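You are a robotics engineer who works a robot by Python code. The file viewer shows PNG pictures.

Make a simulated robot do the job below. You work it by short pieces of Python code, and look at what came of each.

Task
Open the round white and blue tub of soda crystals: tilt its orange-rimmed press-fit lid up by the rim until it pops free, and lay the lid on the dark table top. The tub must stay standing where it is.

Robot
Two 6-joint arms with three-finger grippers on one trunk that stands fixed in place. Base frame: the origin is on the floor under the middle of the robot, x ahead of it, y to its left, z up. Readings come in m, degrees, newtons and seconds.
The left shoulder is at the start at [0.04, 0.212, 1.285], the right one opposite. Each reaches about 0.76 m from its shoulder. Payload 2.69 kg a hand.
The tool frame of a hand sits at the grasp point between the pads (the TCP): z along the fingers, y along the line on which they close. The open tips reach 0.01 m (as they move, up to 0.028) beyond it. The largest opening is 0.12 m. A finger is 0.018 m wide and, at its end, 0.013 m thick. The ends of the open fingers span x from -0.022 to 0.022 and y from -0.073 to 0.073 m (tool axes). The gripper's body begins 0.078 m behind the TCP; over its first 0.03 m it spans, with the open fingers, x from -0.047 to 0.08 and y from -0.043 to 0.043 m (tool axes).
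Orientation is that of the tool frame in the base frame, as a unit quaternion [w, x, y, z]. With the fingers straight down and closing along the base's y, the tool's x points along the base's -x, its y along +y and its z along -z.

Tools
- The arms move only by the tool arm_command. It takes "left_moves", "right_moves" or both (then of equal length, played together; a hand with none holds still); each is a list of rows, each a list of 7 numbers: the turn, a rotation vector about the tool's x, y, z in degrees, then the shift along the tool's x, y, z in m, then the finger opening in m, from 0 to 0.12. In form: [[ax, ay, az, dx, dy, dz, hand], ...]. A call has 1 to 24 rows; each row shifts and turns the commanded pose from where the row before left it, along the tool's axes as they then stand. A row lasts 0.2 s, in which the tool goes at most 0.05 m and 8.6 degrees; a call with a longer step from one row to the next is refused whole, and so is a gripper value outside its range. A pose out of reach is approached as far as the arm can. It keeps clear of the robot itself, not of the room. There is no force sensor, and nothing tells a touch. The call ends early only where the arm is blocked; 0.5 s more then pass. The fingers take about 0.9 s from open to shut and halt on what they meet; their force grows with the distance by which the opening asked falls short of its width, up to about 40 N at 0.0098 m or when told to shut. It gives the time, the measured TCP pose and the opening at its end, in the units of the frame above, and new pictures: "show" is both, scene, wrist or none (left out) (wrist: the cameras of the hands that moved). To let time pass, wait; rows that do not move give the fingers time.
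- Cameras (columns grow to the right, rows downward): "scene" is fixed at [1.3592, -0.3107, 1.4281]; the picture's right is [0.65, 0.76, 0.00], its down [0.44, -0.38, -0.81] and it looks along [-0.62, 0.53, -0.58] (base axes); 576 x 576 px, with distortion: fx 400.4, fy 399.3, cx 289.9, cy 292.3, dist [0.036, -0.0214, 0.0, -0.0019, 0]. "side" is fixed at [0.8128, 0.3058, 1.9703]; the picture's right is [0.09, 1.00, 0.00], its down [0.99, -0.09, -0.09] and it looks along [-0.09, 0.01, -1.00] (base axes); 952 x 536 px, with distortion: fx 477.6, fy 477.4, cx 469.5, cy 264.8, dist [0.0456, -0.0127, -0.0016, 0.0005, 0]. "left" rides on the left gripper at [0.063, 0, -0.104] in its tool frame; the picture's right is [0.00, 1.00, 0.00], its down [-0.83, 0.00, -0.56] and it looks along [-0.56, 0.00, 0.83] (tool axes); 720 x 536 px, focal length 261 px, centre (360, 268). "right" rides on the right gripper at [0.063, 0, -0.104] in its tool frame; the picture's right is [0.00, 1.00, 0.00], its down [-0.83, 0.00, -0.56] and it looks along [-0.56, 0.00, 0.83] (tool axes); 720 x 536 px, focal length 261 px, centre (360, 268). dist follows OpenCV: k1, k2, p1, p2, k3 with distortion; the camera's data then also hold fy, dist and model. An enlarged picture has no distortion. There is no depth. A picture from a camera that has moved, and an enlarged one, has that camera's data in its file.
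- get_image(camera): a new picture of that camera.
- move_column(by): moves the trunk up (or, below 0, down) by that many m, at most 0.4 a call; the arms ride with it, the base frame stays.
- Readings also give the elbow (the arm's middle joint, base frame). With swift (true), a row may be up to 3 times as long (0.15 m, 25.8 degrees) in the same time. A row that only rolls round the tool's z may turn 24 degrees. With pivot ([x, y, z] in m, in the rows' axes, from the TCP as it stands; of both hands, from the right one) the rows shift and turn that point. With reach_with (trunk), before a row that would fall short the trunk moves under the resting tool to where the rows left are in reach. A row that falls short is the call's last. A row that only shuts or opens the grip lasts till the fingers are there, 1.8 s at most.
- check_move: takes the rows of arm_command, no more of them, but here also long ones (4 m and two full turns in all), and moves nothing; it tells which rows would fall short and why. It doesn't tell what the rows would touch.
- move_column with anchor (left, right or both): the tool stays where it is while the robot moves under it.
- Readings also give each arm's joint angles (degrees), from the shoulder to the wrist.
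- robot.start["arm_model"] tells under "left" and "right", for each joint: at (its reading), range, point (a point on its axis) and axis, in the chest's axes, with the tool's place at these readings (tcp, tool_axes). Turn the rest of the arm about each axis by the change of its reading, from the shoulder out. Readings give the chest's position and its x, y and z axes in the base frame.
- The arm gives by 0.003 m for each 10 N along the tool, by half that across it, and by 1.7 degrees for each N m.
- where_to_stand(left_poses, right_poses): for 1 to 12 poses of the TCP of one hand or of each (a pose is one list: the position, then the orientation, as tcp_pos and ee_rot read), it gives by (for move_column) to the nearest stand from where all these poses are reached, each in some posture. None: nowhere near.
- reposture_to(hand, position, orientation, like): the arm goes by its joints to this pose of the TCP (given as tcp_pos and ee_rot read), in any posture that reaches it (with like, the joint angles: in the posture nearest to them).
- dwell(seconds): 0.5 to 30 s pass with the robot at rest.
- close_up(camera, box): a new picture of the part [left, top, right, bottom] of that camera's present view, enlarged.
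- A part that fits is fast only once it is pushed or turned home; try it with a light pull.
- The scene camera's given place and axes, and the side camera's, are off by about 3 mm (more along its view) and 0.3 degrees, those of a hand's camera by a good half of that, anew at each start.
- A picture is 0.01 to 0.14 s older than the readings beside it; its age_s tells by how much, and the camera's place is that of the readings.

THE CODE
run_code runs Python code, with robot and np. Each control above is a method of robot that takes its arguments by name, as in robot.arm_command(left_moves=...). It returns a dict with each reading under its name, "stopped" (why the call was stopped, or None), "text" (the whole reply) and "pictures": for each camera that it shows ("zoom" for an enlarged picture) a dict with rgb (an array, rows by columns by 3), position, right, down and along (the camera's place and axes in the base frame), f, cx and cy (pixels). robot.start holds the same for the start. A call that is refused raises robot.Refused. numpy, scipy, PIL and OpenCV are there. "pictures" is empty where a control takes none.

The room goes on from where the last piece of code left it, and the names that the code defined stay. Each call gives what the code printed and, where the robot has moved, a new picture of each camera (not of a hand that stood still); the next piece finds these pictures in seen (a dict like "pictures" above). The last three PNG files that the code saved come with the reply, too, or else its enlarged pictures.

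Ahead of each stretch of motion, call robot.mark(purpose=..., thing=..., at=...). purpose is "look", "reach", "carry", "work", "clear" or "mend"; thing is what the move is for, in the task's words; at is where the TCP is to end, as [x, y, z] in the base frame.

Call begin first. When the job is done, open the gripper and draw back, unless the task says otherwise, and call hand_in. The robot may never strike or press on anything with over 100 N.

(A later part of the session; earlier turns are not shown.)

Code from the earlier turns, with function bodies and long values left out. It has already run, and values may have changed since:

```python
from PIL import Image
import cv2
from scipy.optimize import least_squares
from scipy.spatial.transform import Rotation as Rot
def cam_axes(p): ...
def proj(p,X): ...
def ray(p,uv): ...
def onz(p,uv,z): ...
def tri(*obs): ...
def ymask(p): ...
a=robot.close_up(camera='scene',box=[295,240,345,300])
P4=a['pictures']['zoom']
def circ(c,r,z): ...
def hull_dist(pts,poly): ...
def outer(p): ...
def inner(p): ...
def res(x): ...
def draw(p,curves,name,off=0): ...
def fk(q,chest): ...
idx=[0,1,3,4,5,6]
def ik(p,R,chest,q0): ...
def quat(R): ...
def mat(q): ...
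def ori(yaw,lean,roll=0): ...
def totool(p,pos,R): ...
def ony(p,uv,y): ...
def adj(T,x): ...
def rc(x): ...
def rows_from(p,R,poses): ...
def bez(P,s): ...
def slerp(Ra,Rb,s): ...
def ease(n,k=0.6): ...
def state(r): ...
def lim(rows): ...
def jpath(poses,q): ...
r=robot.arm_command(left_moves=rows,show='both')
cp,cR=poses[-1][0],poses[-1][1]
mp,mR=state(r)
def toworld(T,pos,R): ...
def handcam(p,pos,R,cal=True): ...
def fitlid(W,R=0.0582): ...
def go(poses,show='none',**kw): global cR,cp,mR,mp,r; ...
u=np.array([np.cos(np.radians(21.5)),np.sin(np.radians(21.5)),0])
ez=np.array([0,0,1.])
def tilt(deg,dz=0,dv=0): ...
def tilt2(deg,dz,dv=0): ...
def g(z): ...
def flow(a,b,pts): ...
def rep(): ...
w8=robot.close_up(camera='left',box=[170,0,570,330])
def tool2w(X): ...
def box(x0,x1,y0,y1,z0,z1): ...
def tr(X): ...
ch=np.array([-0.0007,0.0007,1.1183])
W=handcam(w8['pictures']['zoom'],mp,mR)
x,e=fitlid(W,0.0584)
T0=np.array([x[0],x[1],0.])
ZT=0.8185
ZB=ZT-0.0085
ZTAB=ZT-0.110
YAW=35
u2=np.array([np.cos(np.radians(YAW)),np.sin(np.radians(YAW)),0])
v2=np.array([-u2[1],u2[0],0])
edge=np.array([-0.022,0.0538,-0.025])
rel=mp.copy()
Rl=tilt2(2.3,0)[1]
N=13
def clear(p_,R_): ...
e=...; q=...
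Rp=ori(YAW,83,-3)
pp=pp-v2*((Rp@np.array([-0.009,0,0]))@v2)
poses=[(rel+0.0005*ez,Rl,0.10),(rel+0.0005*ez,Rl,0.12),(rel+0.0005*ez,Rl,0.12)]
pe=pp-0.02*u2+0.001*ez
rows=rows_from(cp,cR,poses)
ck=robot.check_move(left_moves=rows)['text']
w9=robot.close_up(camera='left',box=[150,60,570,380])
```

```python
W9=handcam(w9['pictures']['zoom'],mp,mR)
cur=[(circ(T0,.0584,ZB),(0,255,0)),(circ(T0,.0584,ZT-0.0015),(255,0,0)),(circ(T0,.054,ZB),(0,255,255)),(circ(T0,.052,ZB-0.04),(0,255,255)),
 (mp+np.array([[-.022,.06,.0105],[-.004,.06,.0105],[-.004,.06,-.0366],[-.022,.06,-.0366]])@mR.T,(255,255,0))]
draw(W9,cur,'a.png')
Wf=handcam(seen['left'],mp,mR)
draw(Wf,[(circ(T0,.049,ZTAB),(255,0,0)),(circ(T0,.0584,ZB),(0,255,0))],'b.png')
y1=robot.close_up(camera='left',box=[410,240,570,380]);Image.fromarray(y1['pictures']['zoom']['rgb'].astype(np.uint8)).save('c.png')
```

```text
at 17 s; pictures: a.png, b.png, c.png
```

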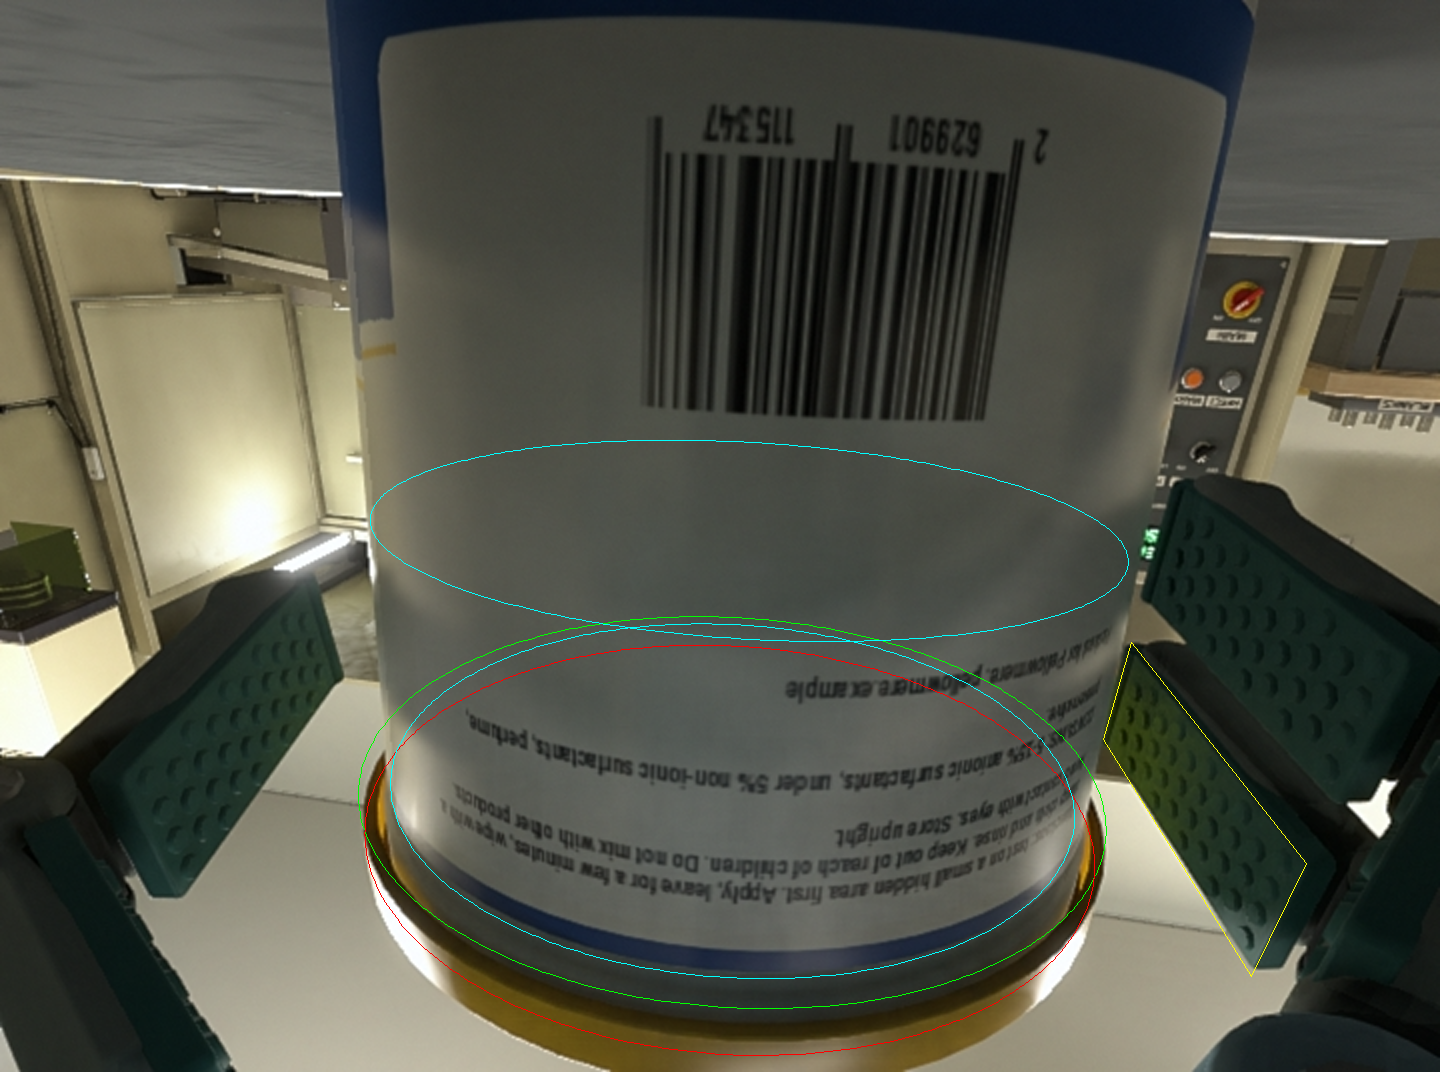

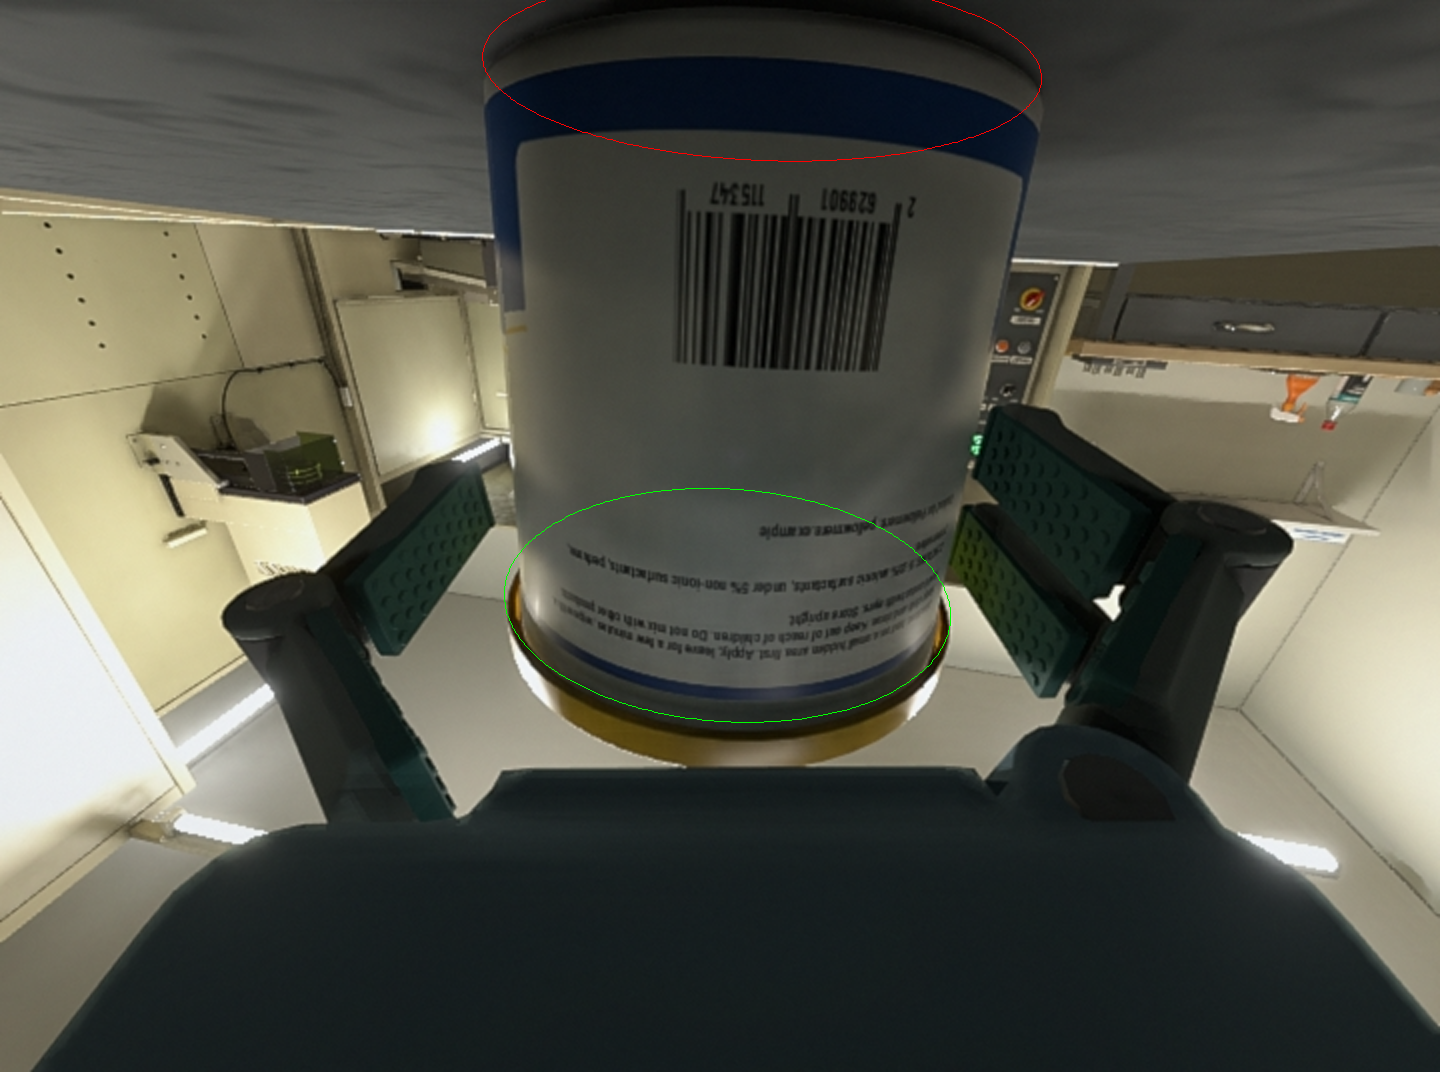

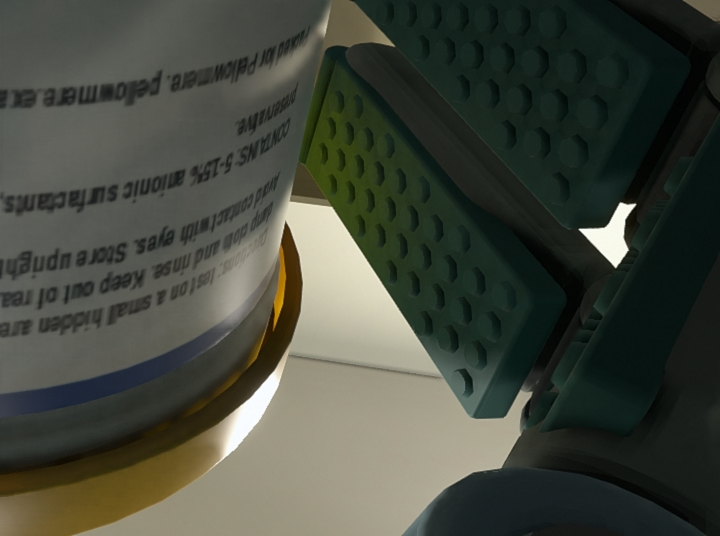

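```python
y2=robot.close_up(camera='left',box=[245,270,485,395])
im=y2['pictures']['zoom']['rgb'].astype(np.float32)/255
im=(im**0.55*255).astype(np.uint8);im=cv2.resize(im,None,fx=2,fy=2,interpolation=cv2.INTER_CUBIC)
Y2=handcam(y2['pictures']['zoom'],mp,mR)
for zz,col in ((ZB+0.004,(0,255,0)),(ZT-0.0015+0.004,(255,0,0))):
    for pt in (proj(Y2,circ(T0,.0584,zz))*2)[::6]: cv2.circle(im,tuple(int(a) for a in pt.round()),2,col,-1)
Image.fromarray(im).save('a.png');print(im.shape)
```

```text
(1072, 1440, 3)
at 17 s; pictures: a.png
```

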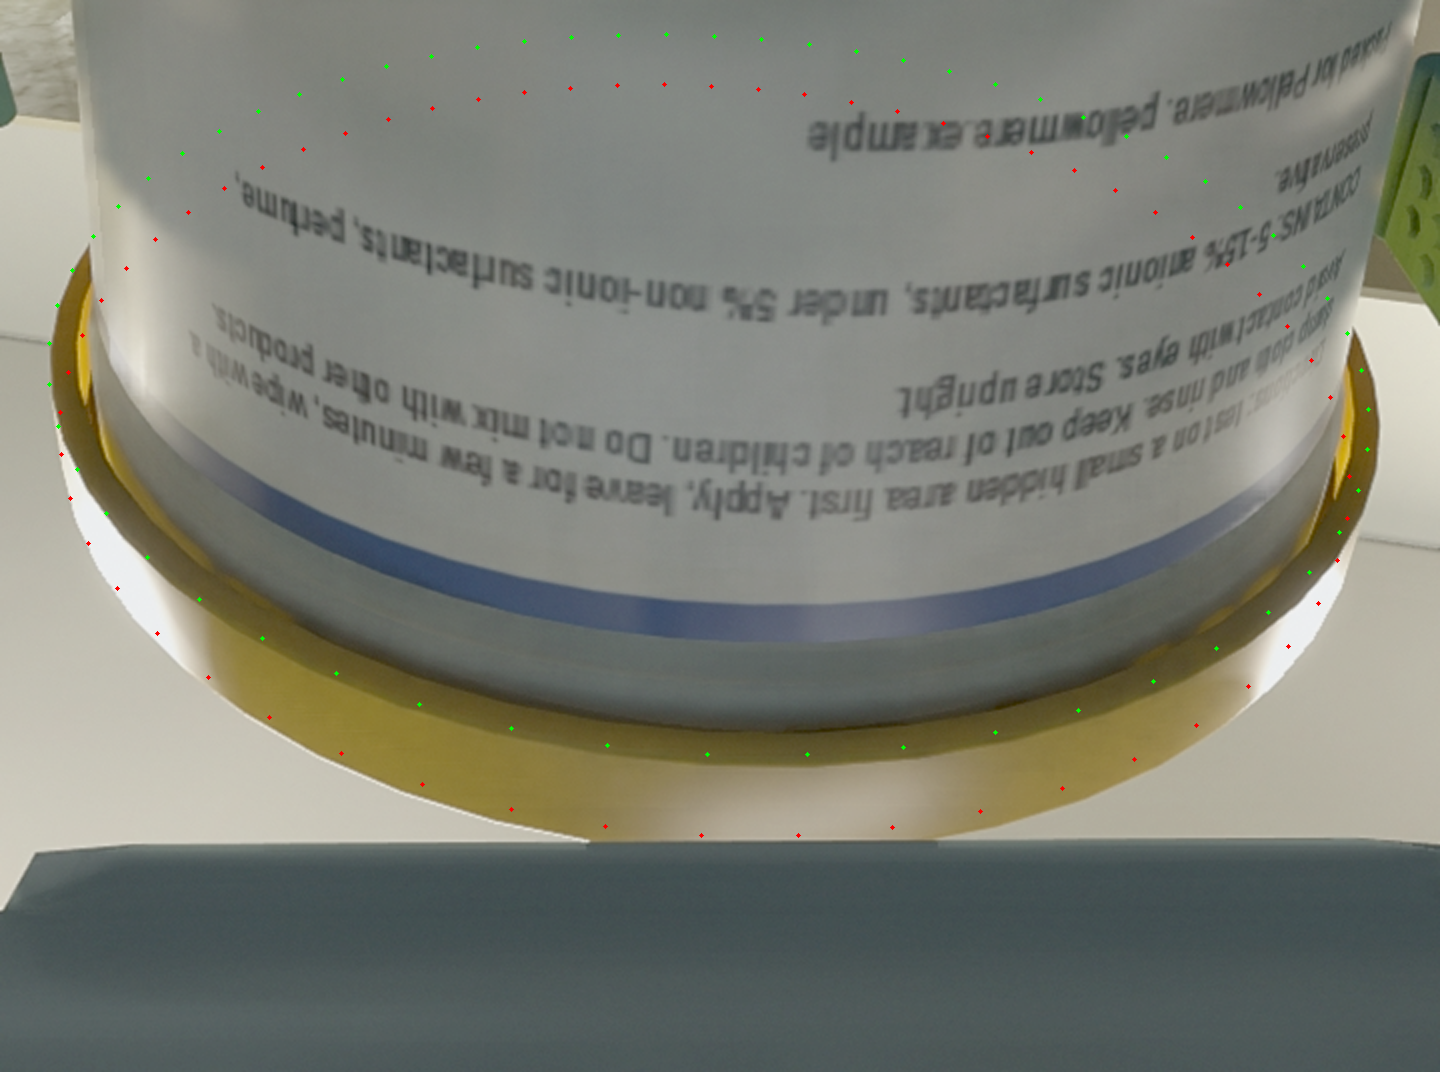

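```python
ep=np.array([(88,248),(62,300),(51,360),(58,425),(76,470),(110,520),(150,562),(200,600),(420,713),(610,757),(790,767),(1000,742),(1160,688),(1270,622),(1340,555),(1370,490),(1379,430),(1372,375),(1354,328)])/2
for cal in (True,False):
  for R_ in (0.0575,0.0584,0.059):
    Y=handcam(y2['pictures']['zoom'],mp,mR,cal)
    f=least_squares(lambda x:hull_dist(ep,proj(Y,circ(x,R_,x[2]))),[T0[0],T0[1],ZB],x_scale=.001)
    print(cal,R_,f.x.round(4),np.abs(f.fun).mean().round(2),'tool',(mR.T@(f.x-mp)).round(4))
f=least_squares(lambda x:hull_dist(ep,proj(Y2,circ(x,0.0584,x[2]))),[T0[0],T0[1],ZB],x_scale=.001);RB=f.x
# wall radii from the silhouettes
for uv in [(74,5),(92,240),(1420,5),(1352,325)]:
    o,d=ray(Y2,np.array(uv)/2);t=((RB[:2]-o[:2])@d[:2])/(d[:2]@d[:2]);X=o+t*d
    print('wall r',np.linalg.norm(X[:2]-RB[:2]).round(4),'below rim',(RB[2]-X[2]).round(4))
for uv in [(486,100),(1040,125)]:
    o,d=ray(Wf,np.array(uv)/2);t=((RB[:2]-o[:2])@d[:2])/(d[:2]@d[:2]);X=o+t*d
    print('wall r',np.linalg.norm(X[:2]-RB[:2]).round(4),'below rim',(RB[2]-X[2]).round(4))
o,d=ray(Wf,(372,3));print('foot',[(o+t*d).round(4) for t in np.linspace(0.04,0.12,801) if abs(np.linalg.norm((o+t*d)[:2]-RB[:2])-0.048)<6e-5])
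print('camera housing z',(mp+mR@np.array([0.08,0.015,-0.115]))[2])
y3=robot.close_up(camera='side',box=[456,166,556,256])
```

```text
True 0.0575 [0.6145 0.4393 0.8127] 0.72 tool [-0.0271  0.0004  0.0108]
True 0.0584 [0.6161 0.4405 0.8138] 0.72 tool [-0.0285  0.0005  0.0126]
True 0.059 [0.6171 0.4413 0.8146] 0.72 tool [-0.0294  0.0005  0.0138]
False 0.0575 [0.6126 0.4408 0.8134] 0.72 tool [-0.0278  0.0026  0.01  ]
False 0.0584 [0.6142 0.442  0.8146] 0.72 tool [-0.0292  0.0027  0.0117]
False 0.059 [0.6152 0.4428 0.8153] 0.72 tool [-0.0302  0.0027  0.0129]
wall r 0.0529 below rim 0.0318
wall r 0.0539 below rim 0.0125
wall r 0.0527 below rim 0.0381
wall r 0.0539 below rim 0.0124
wall r 0.0493 below rim 0.0999
wall r 0.0496 below rim 0.0999
foot [array([0.5796, 0.4092, 0.7111]), array([0.5797, 0.4093, 0.7111])]
camera housing z 0.7214833596875081
at 17 s; pictures: 063_zoom.png
```

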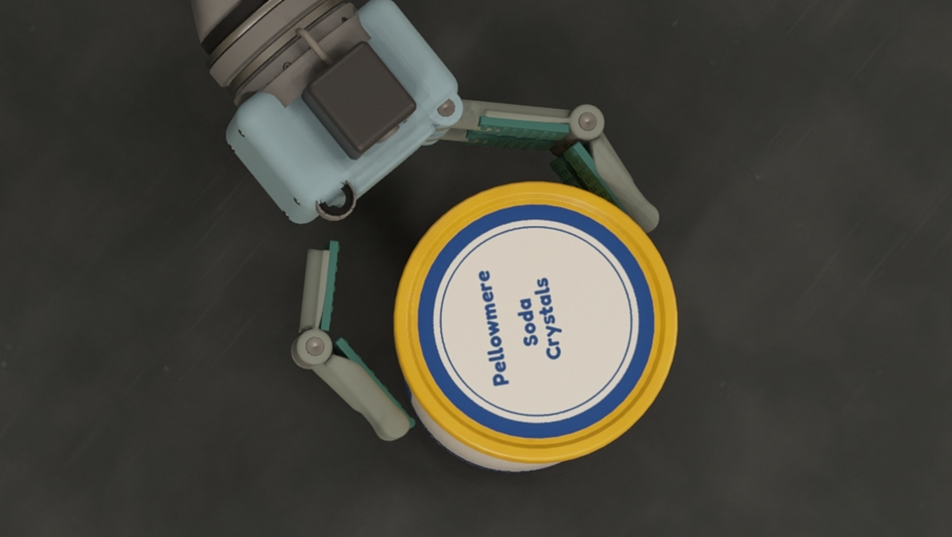

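```python
tp=np.r_[RB[:2],0]+0.0035*u2
tp[2]=RB[2]-0.0015-(mR@np.array([-0.022,0.054,-0.023]))[2]
tp=tp-v2*((mR@np.array([-0.009,0,0]))@v2)
d=tp-mp;print(d.round(4),(mR.T@d).round(4))
robot.mark(purpose='reach',thing='rim of the lid',at=[float(a) for a in tp.round(3)])
p0=cp.copy()
go([(p0+d*0.45,cR,0.12),(p0+d*0.8,cR,0.12),(p0+d,cR,0.12),(p0+d,cR,0.12),(p0+d,cR,0.09)])
y4=robot.close_up(camera='left',box=[400,220,580,400])
y5=robot.close_up(camera='side',box=[456,166,556,256])
y6=robot.close_up(camera='scene',box=[270,220,355,305])
```

```text
[0.0152 0.0124 0.0034] [-0.0059  0.0012  0.019 ]
t 18.2 stopped None pos [0.6188 0.4421 0.7894] w 0.1059 q [31.2, 12.9, 0.0, 47.4, -84.4, -25.5, 102.8] chest [-0.0001, -0.0002, 1.1178]
 err world mm [ 1.  -0.2 -1.4] rot err (tool) [ 0.16  0.14 -0.19]
at 18 s; pictures: scene, left, side, 065_zoom.png, 066_zoom.png, 067_zoom.png
```

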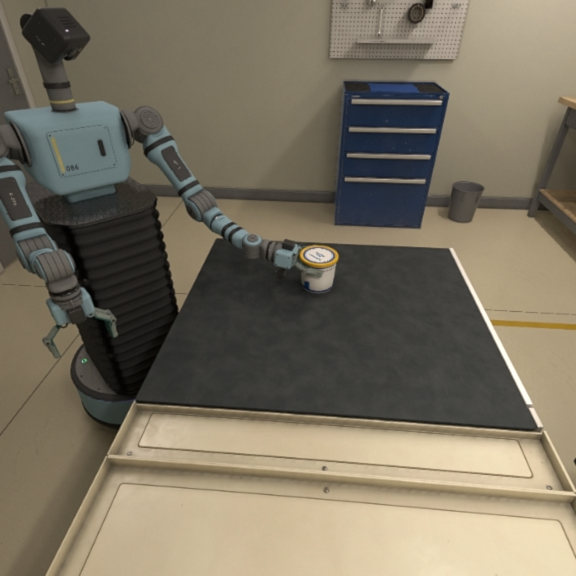

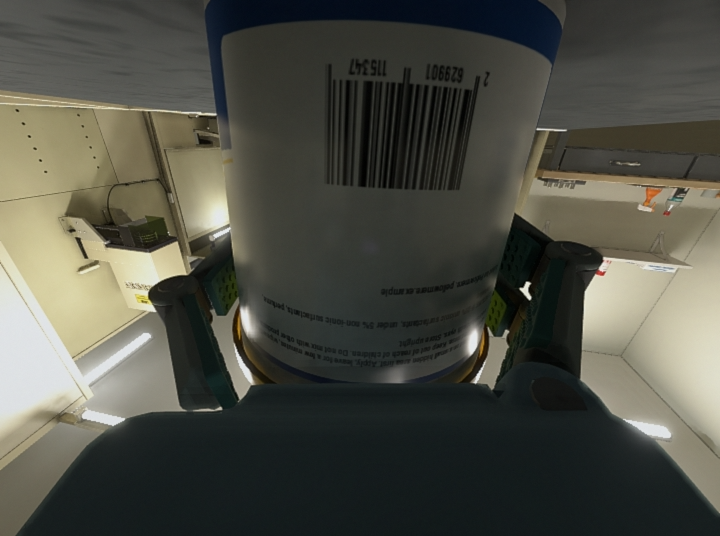

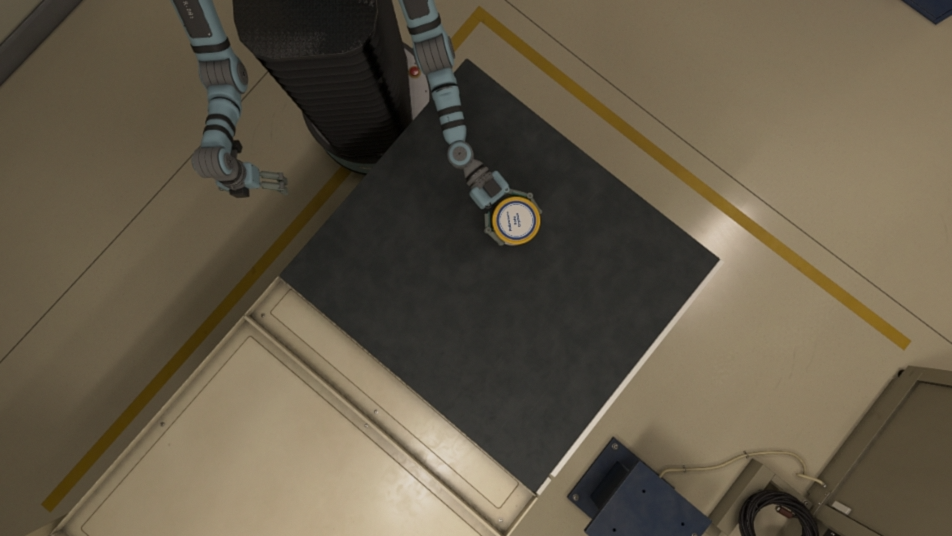

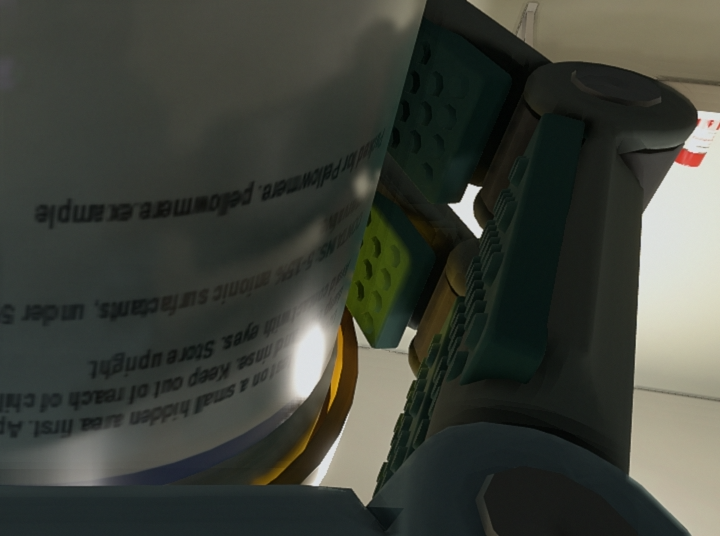

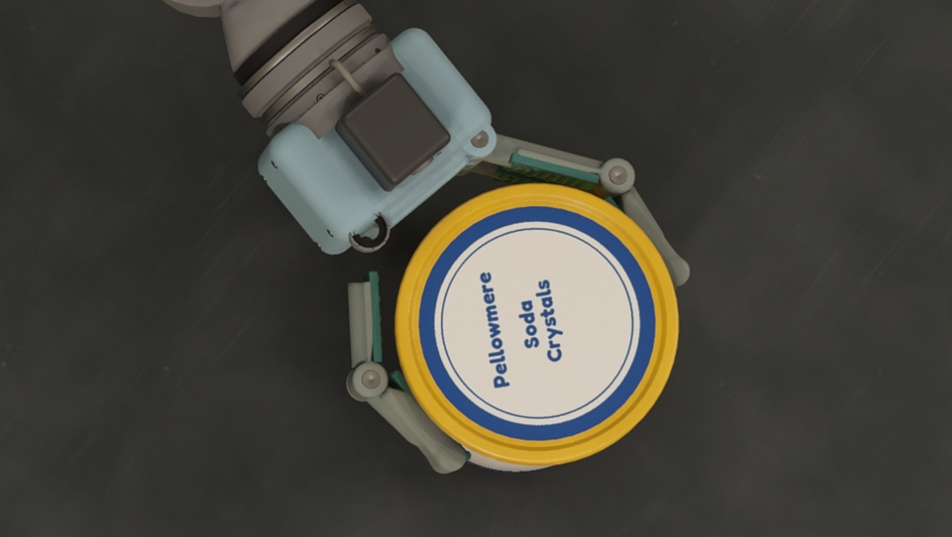

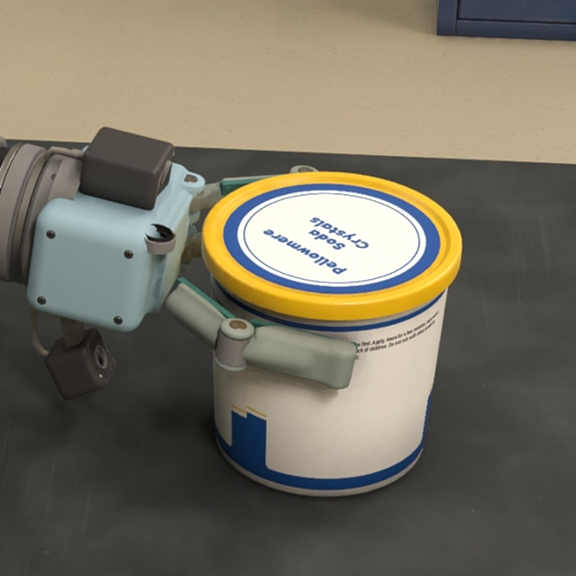

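```python
y7=robot.close_up(camera='left',box=[220,270,520,400])
Y7=handcam(y7['pictures']['zoom'],mp,mR)
im=(((y7['pictures']['zoom']['rgb'].astype(np.float32)/255)**0.55)*255).astype(np.uint8);im=cv2.resize(im,None,fx=2,fy=2,interpolation=cv2.INTER_CUBIC)
for pt in (proj(Y7,circ(RB,.0584,RB[2]))*2)[::4]: cv2.circle(im,tuple(int(a) for a in pt.round()),2,(0,255,0),-1)
Image.fromarray(im).save('a.png')
Y4=handcam(y4['pictures']['zoom'],np.zeros(3),np.eye(3))
for uv in [(377,347),(349,311)]:
    o,d=ray(Y4,uv);X=o+d*(-0.022-o[0])/d[0];Xw=mp+mR@X
    print('edge tool',X.round(4),'r',np.linalg.norm(Xw[:2]-RB[:2]).round(4),'gap',(RB[2]-Xw[2]).round(4),'u,v',((Xw-RB)@u2).round(4),((Xw-RB)@v2).round(4))
Y4w=handcam(y4['pictures']['zoom'],mp,mR)
im=(((y4['pictures']['zoom']['rgb'].astype(np.float32)/255)**0.55)*255).astype(np.uint8);im=cv2.resize(im,None,fx=2,fy=2,interpolation=cv2.INTER_CUBIC)
for pt in (proj(Y4w,circ(RB,.0584,RB[2]))*2)[::2]: cv2.circle(im,tuple(int(a) for a in pt.round()),2,(0,255,0),-1)
Image.fromarray(im).save('b.png')
```

```text
edge tool [-0.022   0.0544 -0.0291] r 0.06 gap 0.0021 u,v -0.0228 0.0555
edge tool [-0.022   0.0533 -0.0222] r 0.0566 gap 0.0029 u,v -0.016 0.0543
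at 18 s; pictures: a.png, b.png
```

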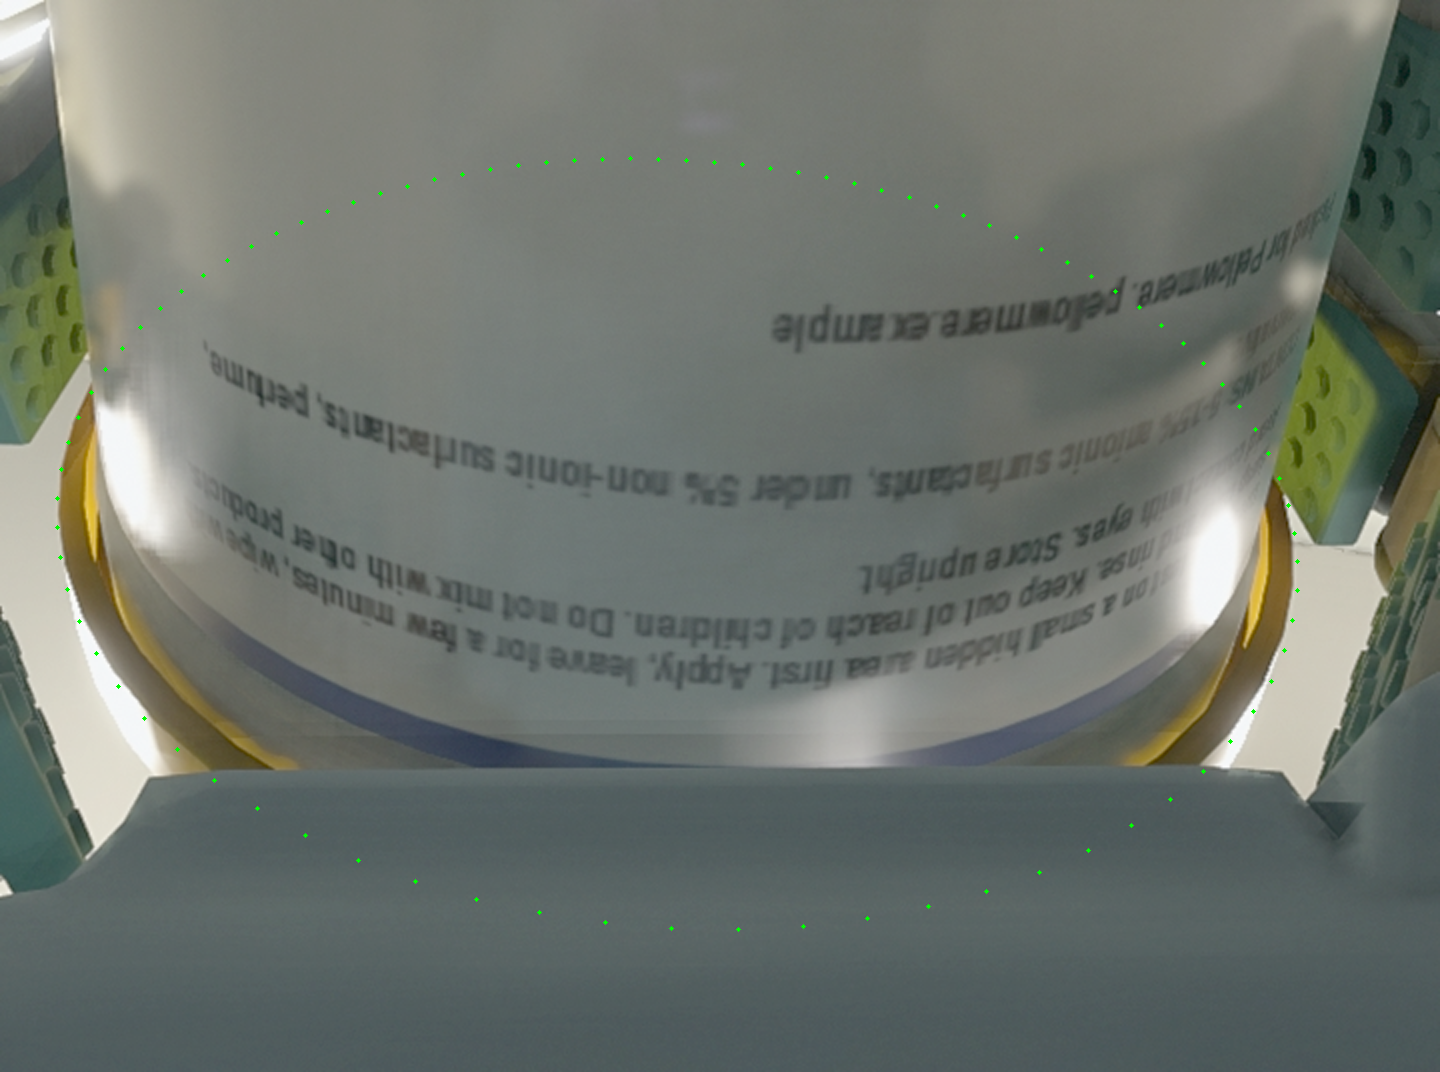

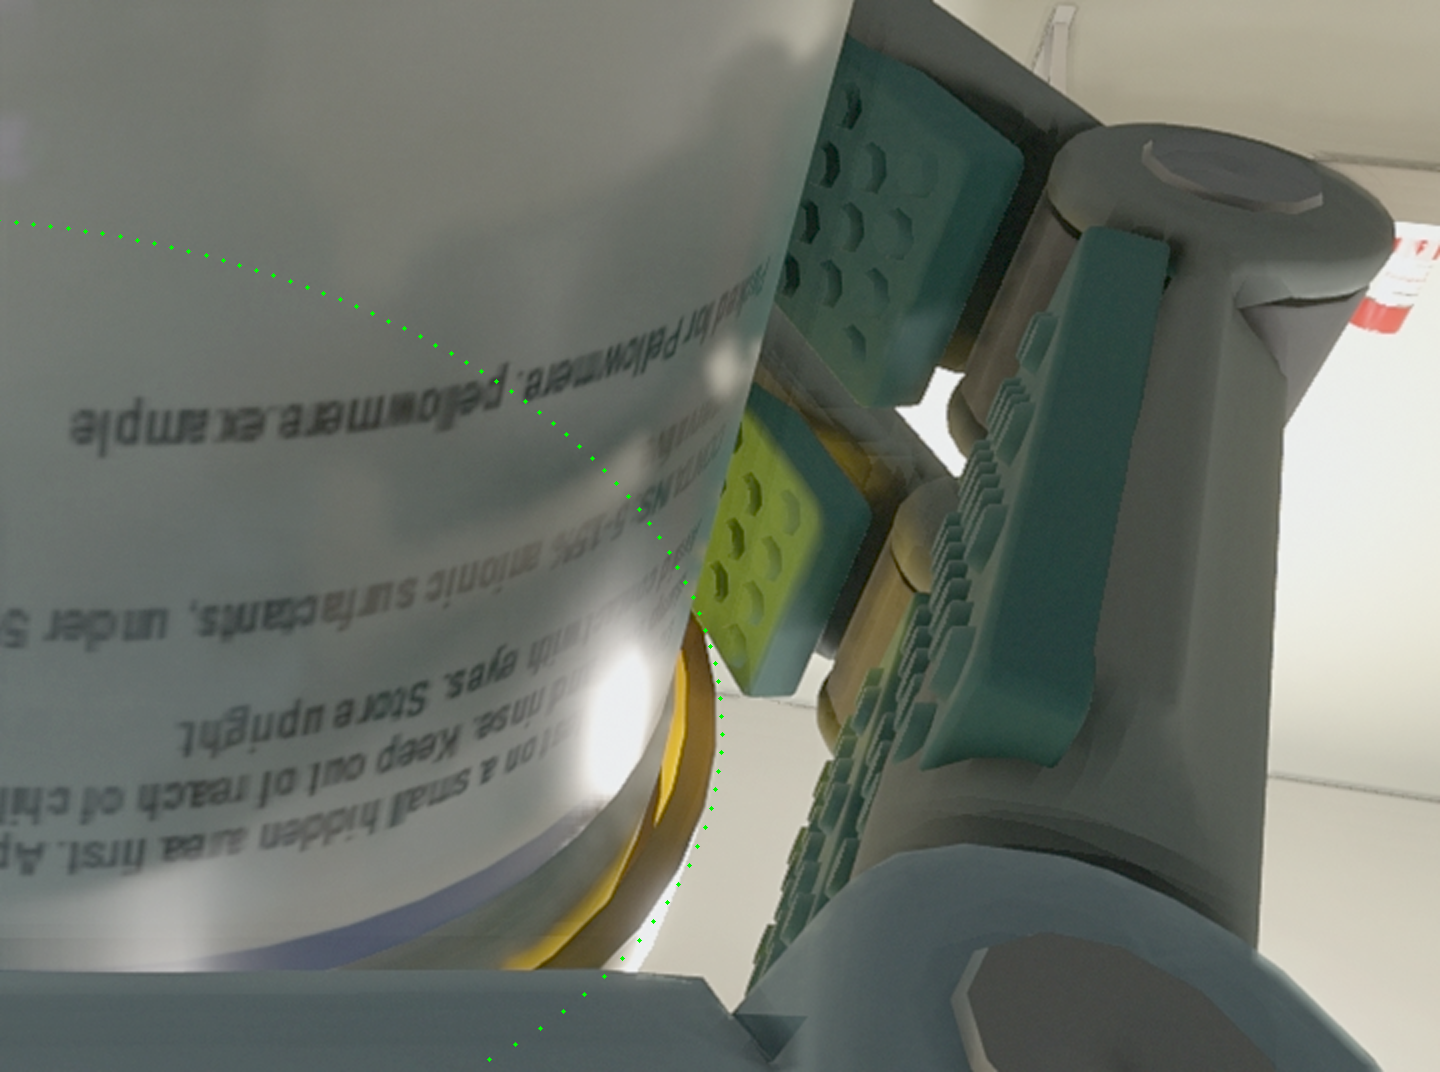

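```python
d=0.004*u2+0.0024*ez
robot.mark(purpose='reach',thing='rim of the lid',at=[float(a) for a in (mp+d).round(3)])
p0=cp.copy();Rp2=ori(YAW,84,-3)
go([(p0,cR,0.110),(p0+d*0.6,slerp(cR,Rp2,.6),0.110),(p0+d,Rp2,0.110),(p0+d,Rp2,0.110),(p0+d,Rp2,0.09)])
y8=robot.close_up(camera='left',box=[400,220,580,400])
y9=robot.close_up(camera='side',box=[456,166,556,256])
y10=robot.close_up(camera='scene',box=[270,220,355,305])
```

```text
t 20.0 stopped None pos [0.6237 0.4433 0.7919] w 0.1064 q [32.5, 12.9, 0.0, 44.7, -90.1, -25.4, 108.6] chest [-0.0005, -0.0002, 1.1178]
 err world mm [ 2.7 -1.3 -1.3] rot err (tool) [ 0.43  0.08 -0.34]
at 20 s; pictures: scene, left, side, 071_zoom.png, 072_zoom.png, 073_zoom.png
```

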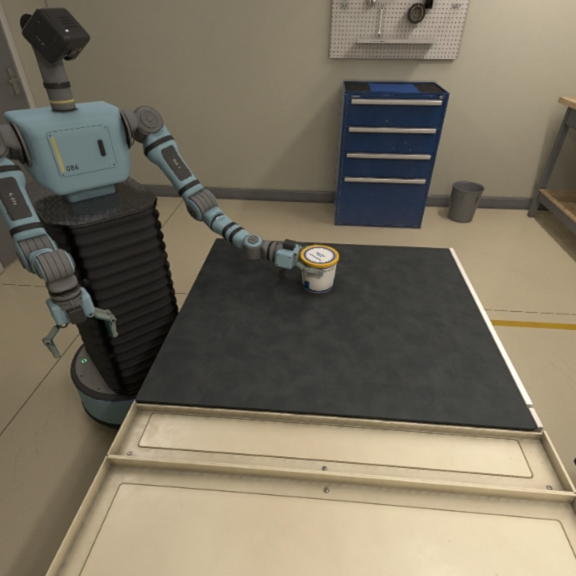

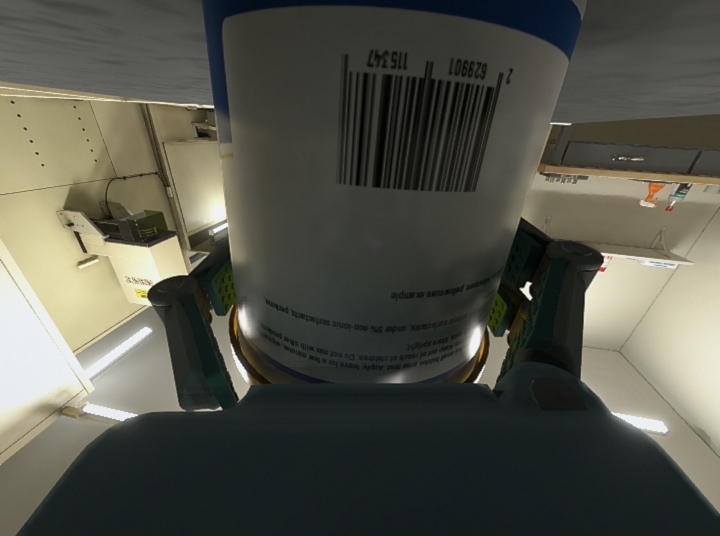

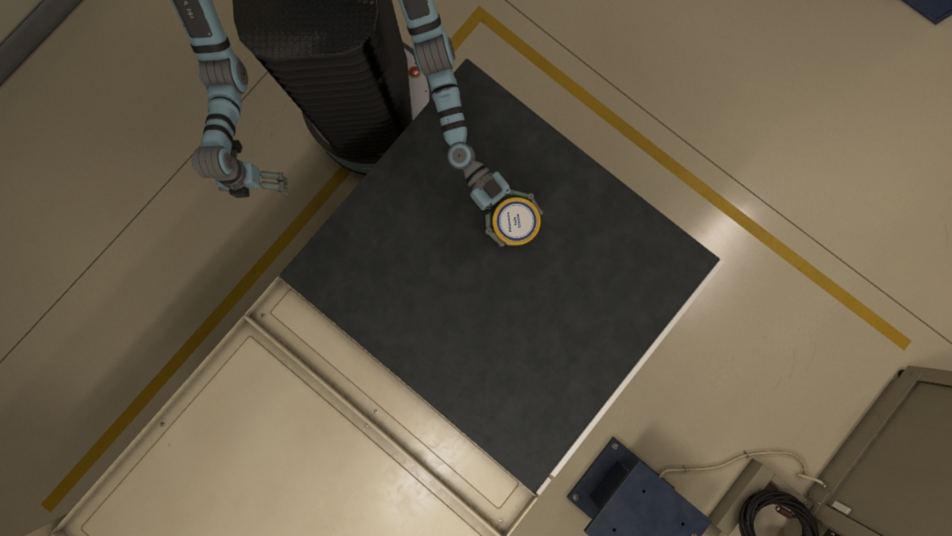

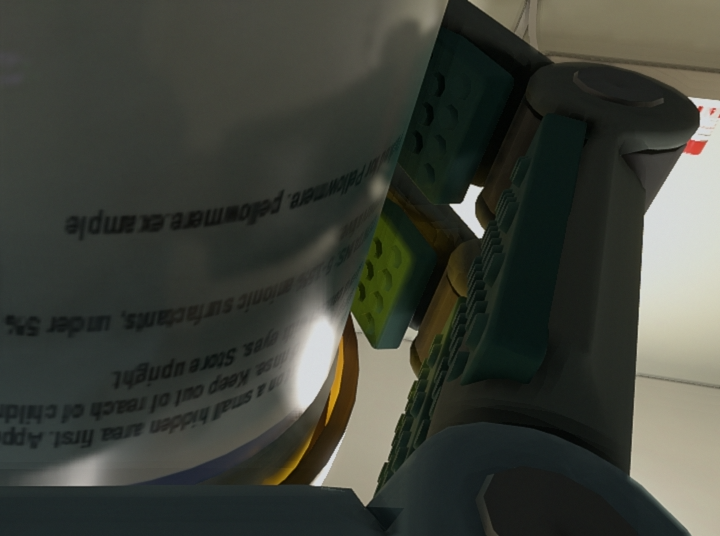

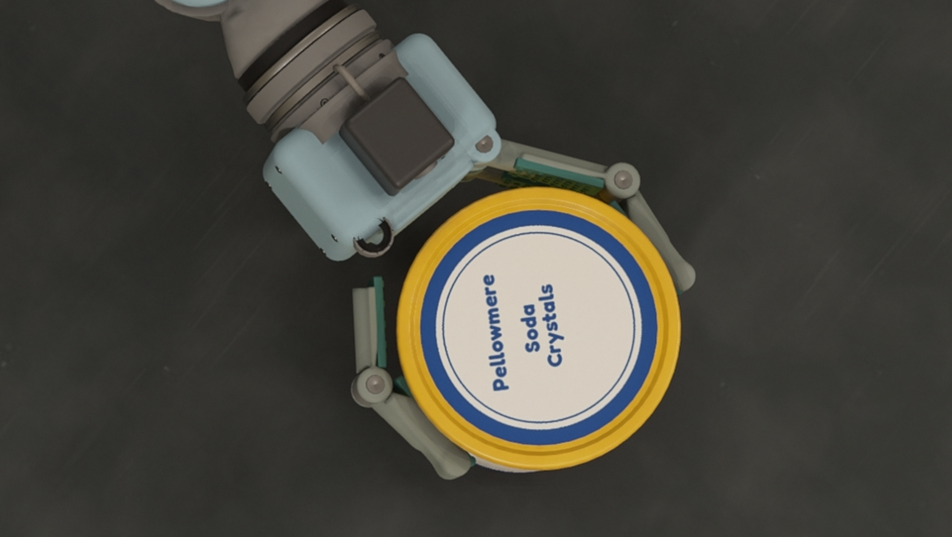

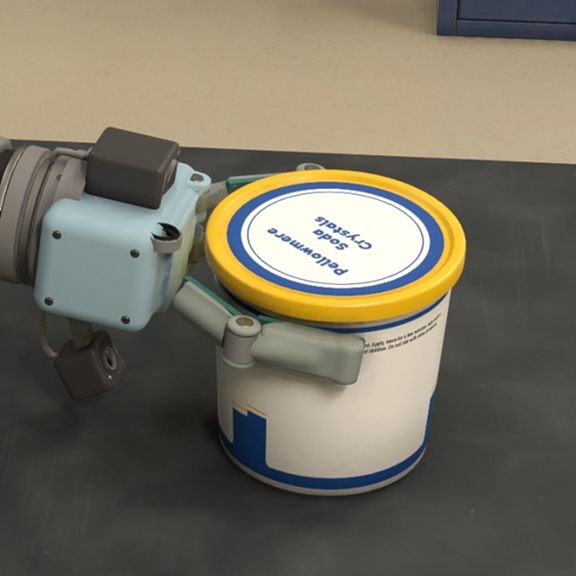

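```python
bp,bR=cp.copy(),cR.copy();bm,bmR=mp.copy(),mR.copy()
PV=bp-0.012*u2
def pry(pitch,roll,dz,du=0,dv=0,w=0.09):
    Q=Rot.from_rotvec(np.radians(pitch)*v2+np.radians(roll)*u2).as_matrix()
    return (PV+Q@(bp-PV)+dz*ez+du*u2+dv*v2,Q@bR,w)
def rep2():
    e=mp-cp-(bm-bp);rv=np.degrees(Rot.from_matrix(mR@cR.T).as_rotvec()-Rot.from_matrix(bmR@bR.T).as_rotvec());rl=np.degrees(Rot.from_matrix(mR@bmR.T).as_rotvec())
    print('  err u,v,z mm',np.round([e@u2*1e3,e@v2*1e3,e[2]*1e3],1),'err pitch,roll',np.round([rv@v2,rv@u2],2),'pitch,roll',np.round([rl@v2,rl@u2],2),'pos',np.round([(mp-bm)@u2*1e3,(mp-bm)@v2*1e3,(mp-bm)[2]*1e3],1),r['chest axes'][2])
def looks():
    return [robot.close_up(camera='left',box=[200,150,580,400]),robot.close_up(camera='side',box=[456,166,556,256]),robot.close_up(camera='scene',box=[270,220,355,305])]
robot.mark(purpose='work',thing='rim of the lid',at=[float(a) for a in pry(6,0.5,-0.0055,-0.002,0.002)[0].round(3)])
go([pry(0.8,0,-0.003,-0.001,0.001),pry(2,0,-0.005,-0.002,0.002),pry(3.4,0.2,-0.0055,-0.002,0.002),pry(4.7,0.4,-0.0055,-0.002,0.002),pry(6,0.5,-0.0055,-0.002,0.002)]);rep2()
L1=looks()
```

```text
t 21.4 stopped None pos [0.6192 0.4444 0.7894] w 0.1052 q [31.2, 13.5, 0.0, 51.0, -67.0, -26.3, 85.4] chest [-0.0012, 0.0005, 1.1176]
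 err world mm [ 1.  -0.6  2.9] rot err (tool) [-0.03 -0.85  0.06]
  err u,v,z mm [-1.   1.5  4.3] err pitch,roll [-0.91  0.45] pitch,roll [5.09 0.96] pos [-3.1  3.5 -2.5] [-0.0004, -0.0007, 1.0]
at 21 s; pictures: scene, left, side, 076_zoom.png, 077_zoom.png, 078_zoom.png
```

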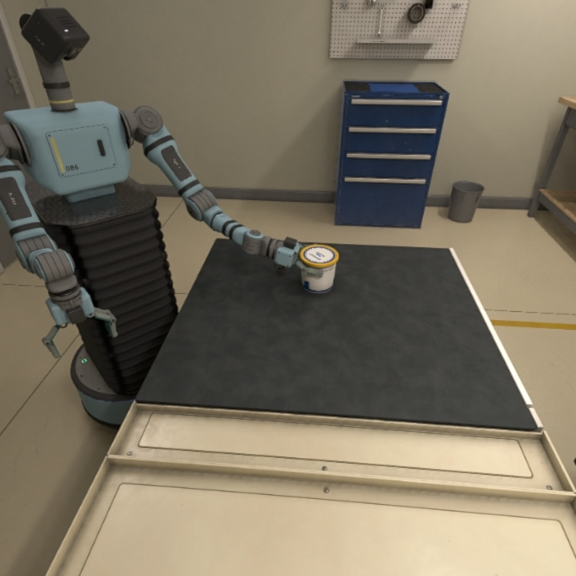

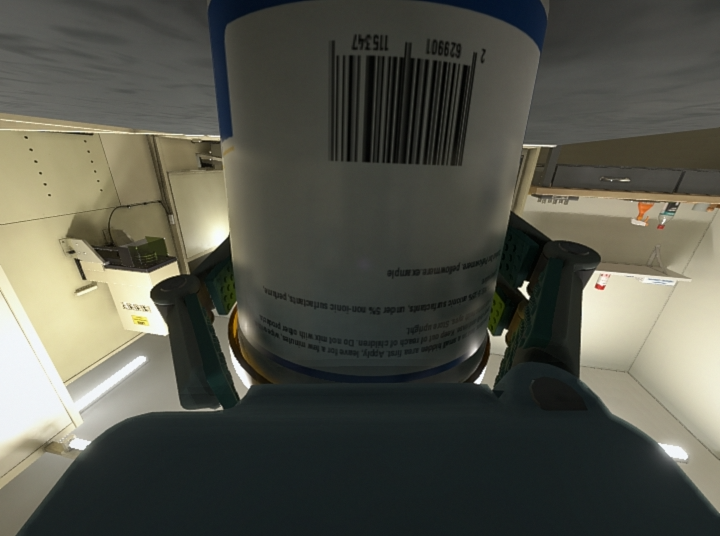

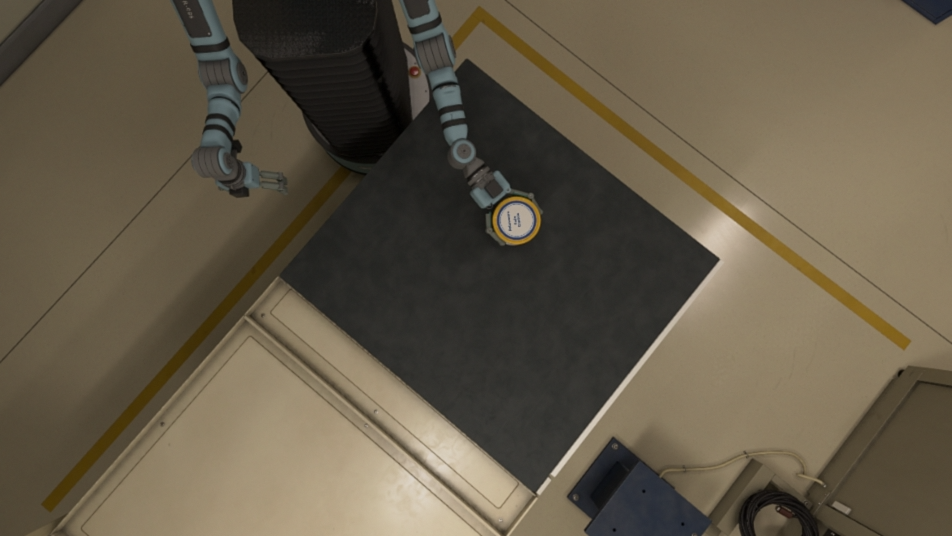

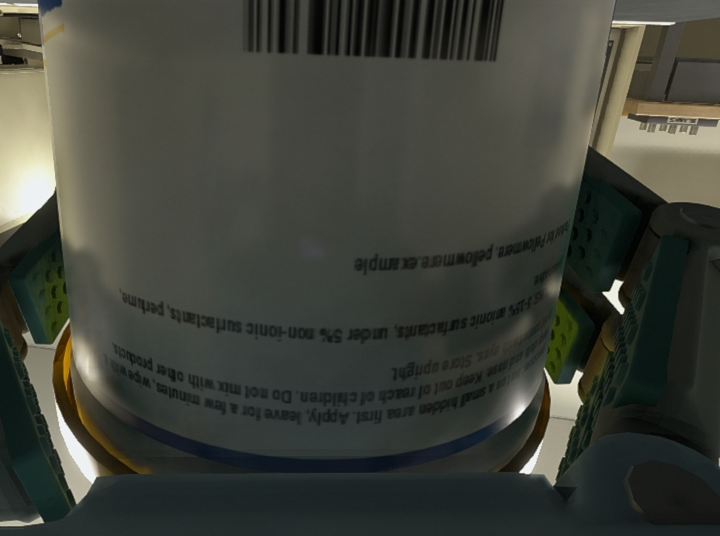

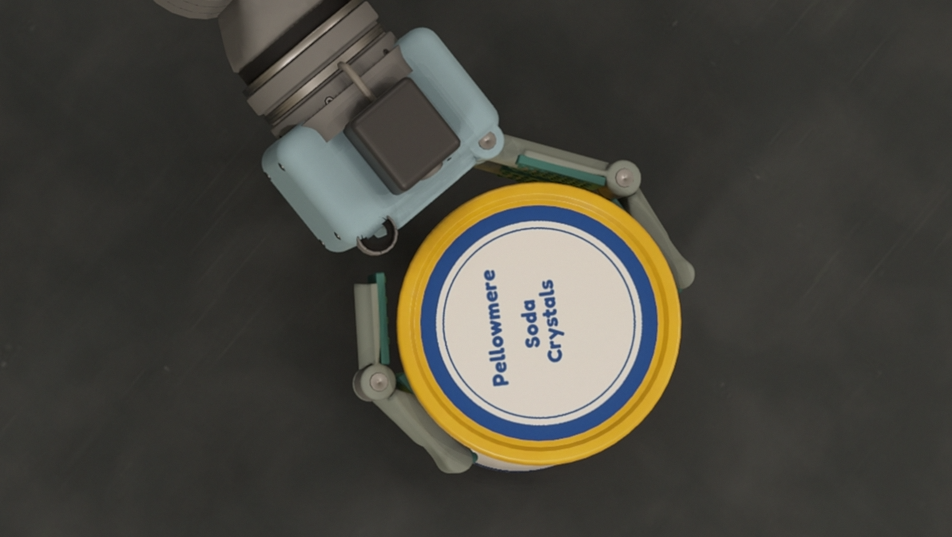

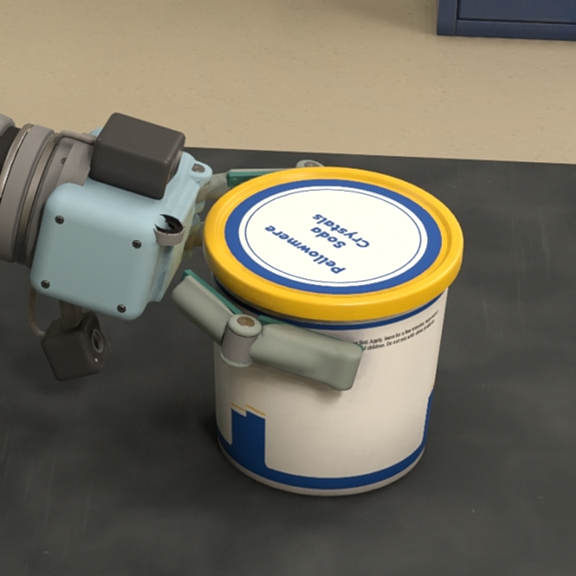

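```python
n1=robot.close_up(camera='scene',box=[295,240,345,300])
A=a['pictures']['zoom']['rgb'].astype(np.uint8) if isinstance(a,dict) else P4['rgb'].astype(np.uint8)
Image.fromarray(np.hstack([P4['rgb'].astype(np.uint8),n1['pictures']['zoom']['rgb'].astype(np.uint8)])).resize((1728,864),Image.BICUBIC).save('a.png')
n2=robot.close_up(camera='left',box=[400,220,580,400])
def br(z): return (((z['pictures']['zoom']['rgb'].astype(np.float32)/255)**0.55)*255).astype(np.uint8)
Image.fromarray(np.hstack([br(y8),br(n2)])).save('b.png')
n3=robot.close_up(camera='left',box=[220,270,520,400])
Image.fromarray(np.vstack([br(y7),br(n3)])).save('c.png')
```

```text
at 21 s; pictures: a.png, b.png, c.png
```

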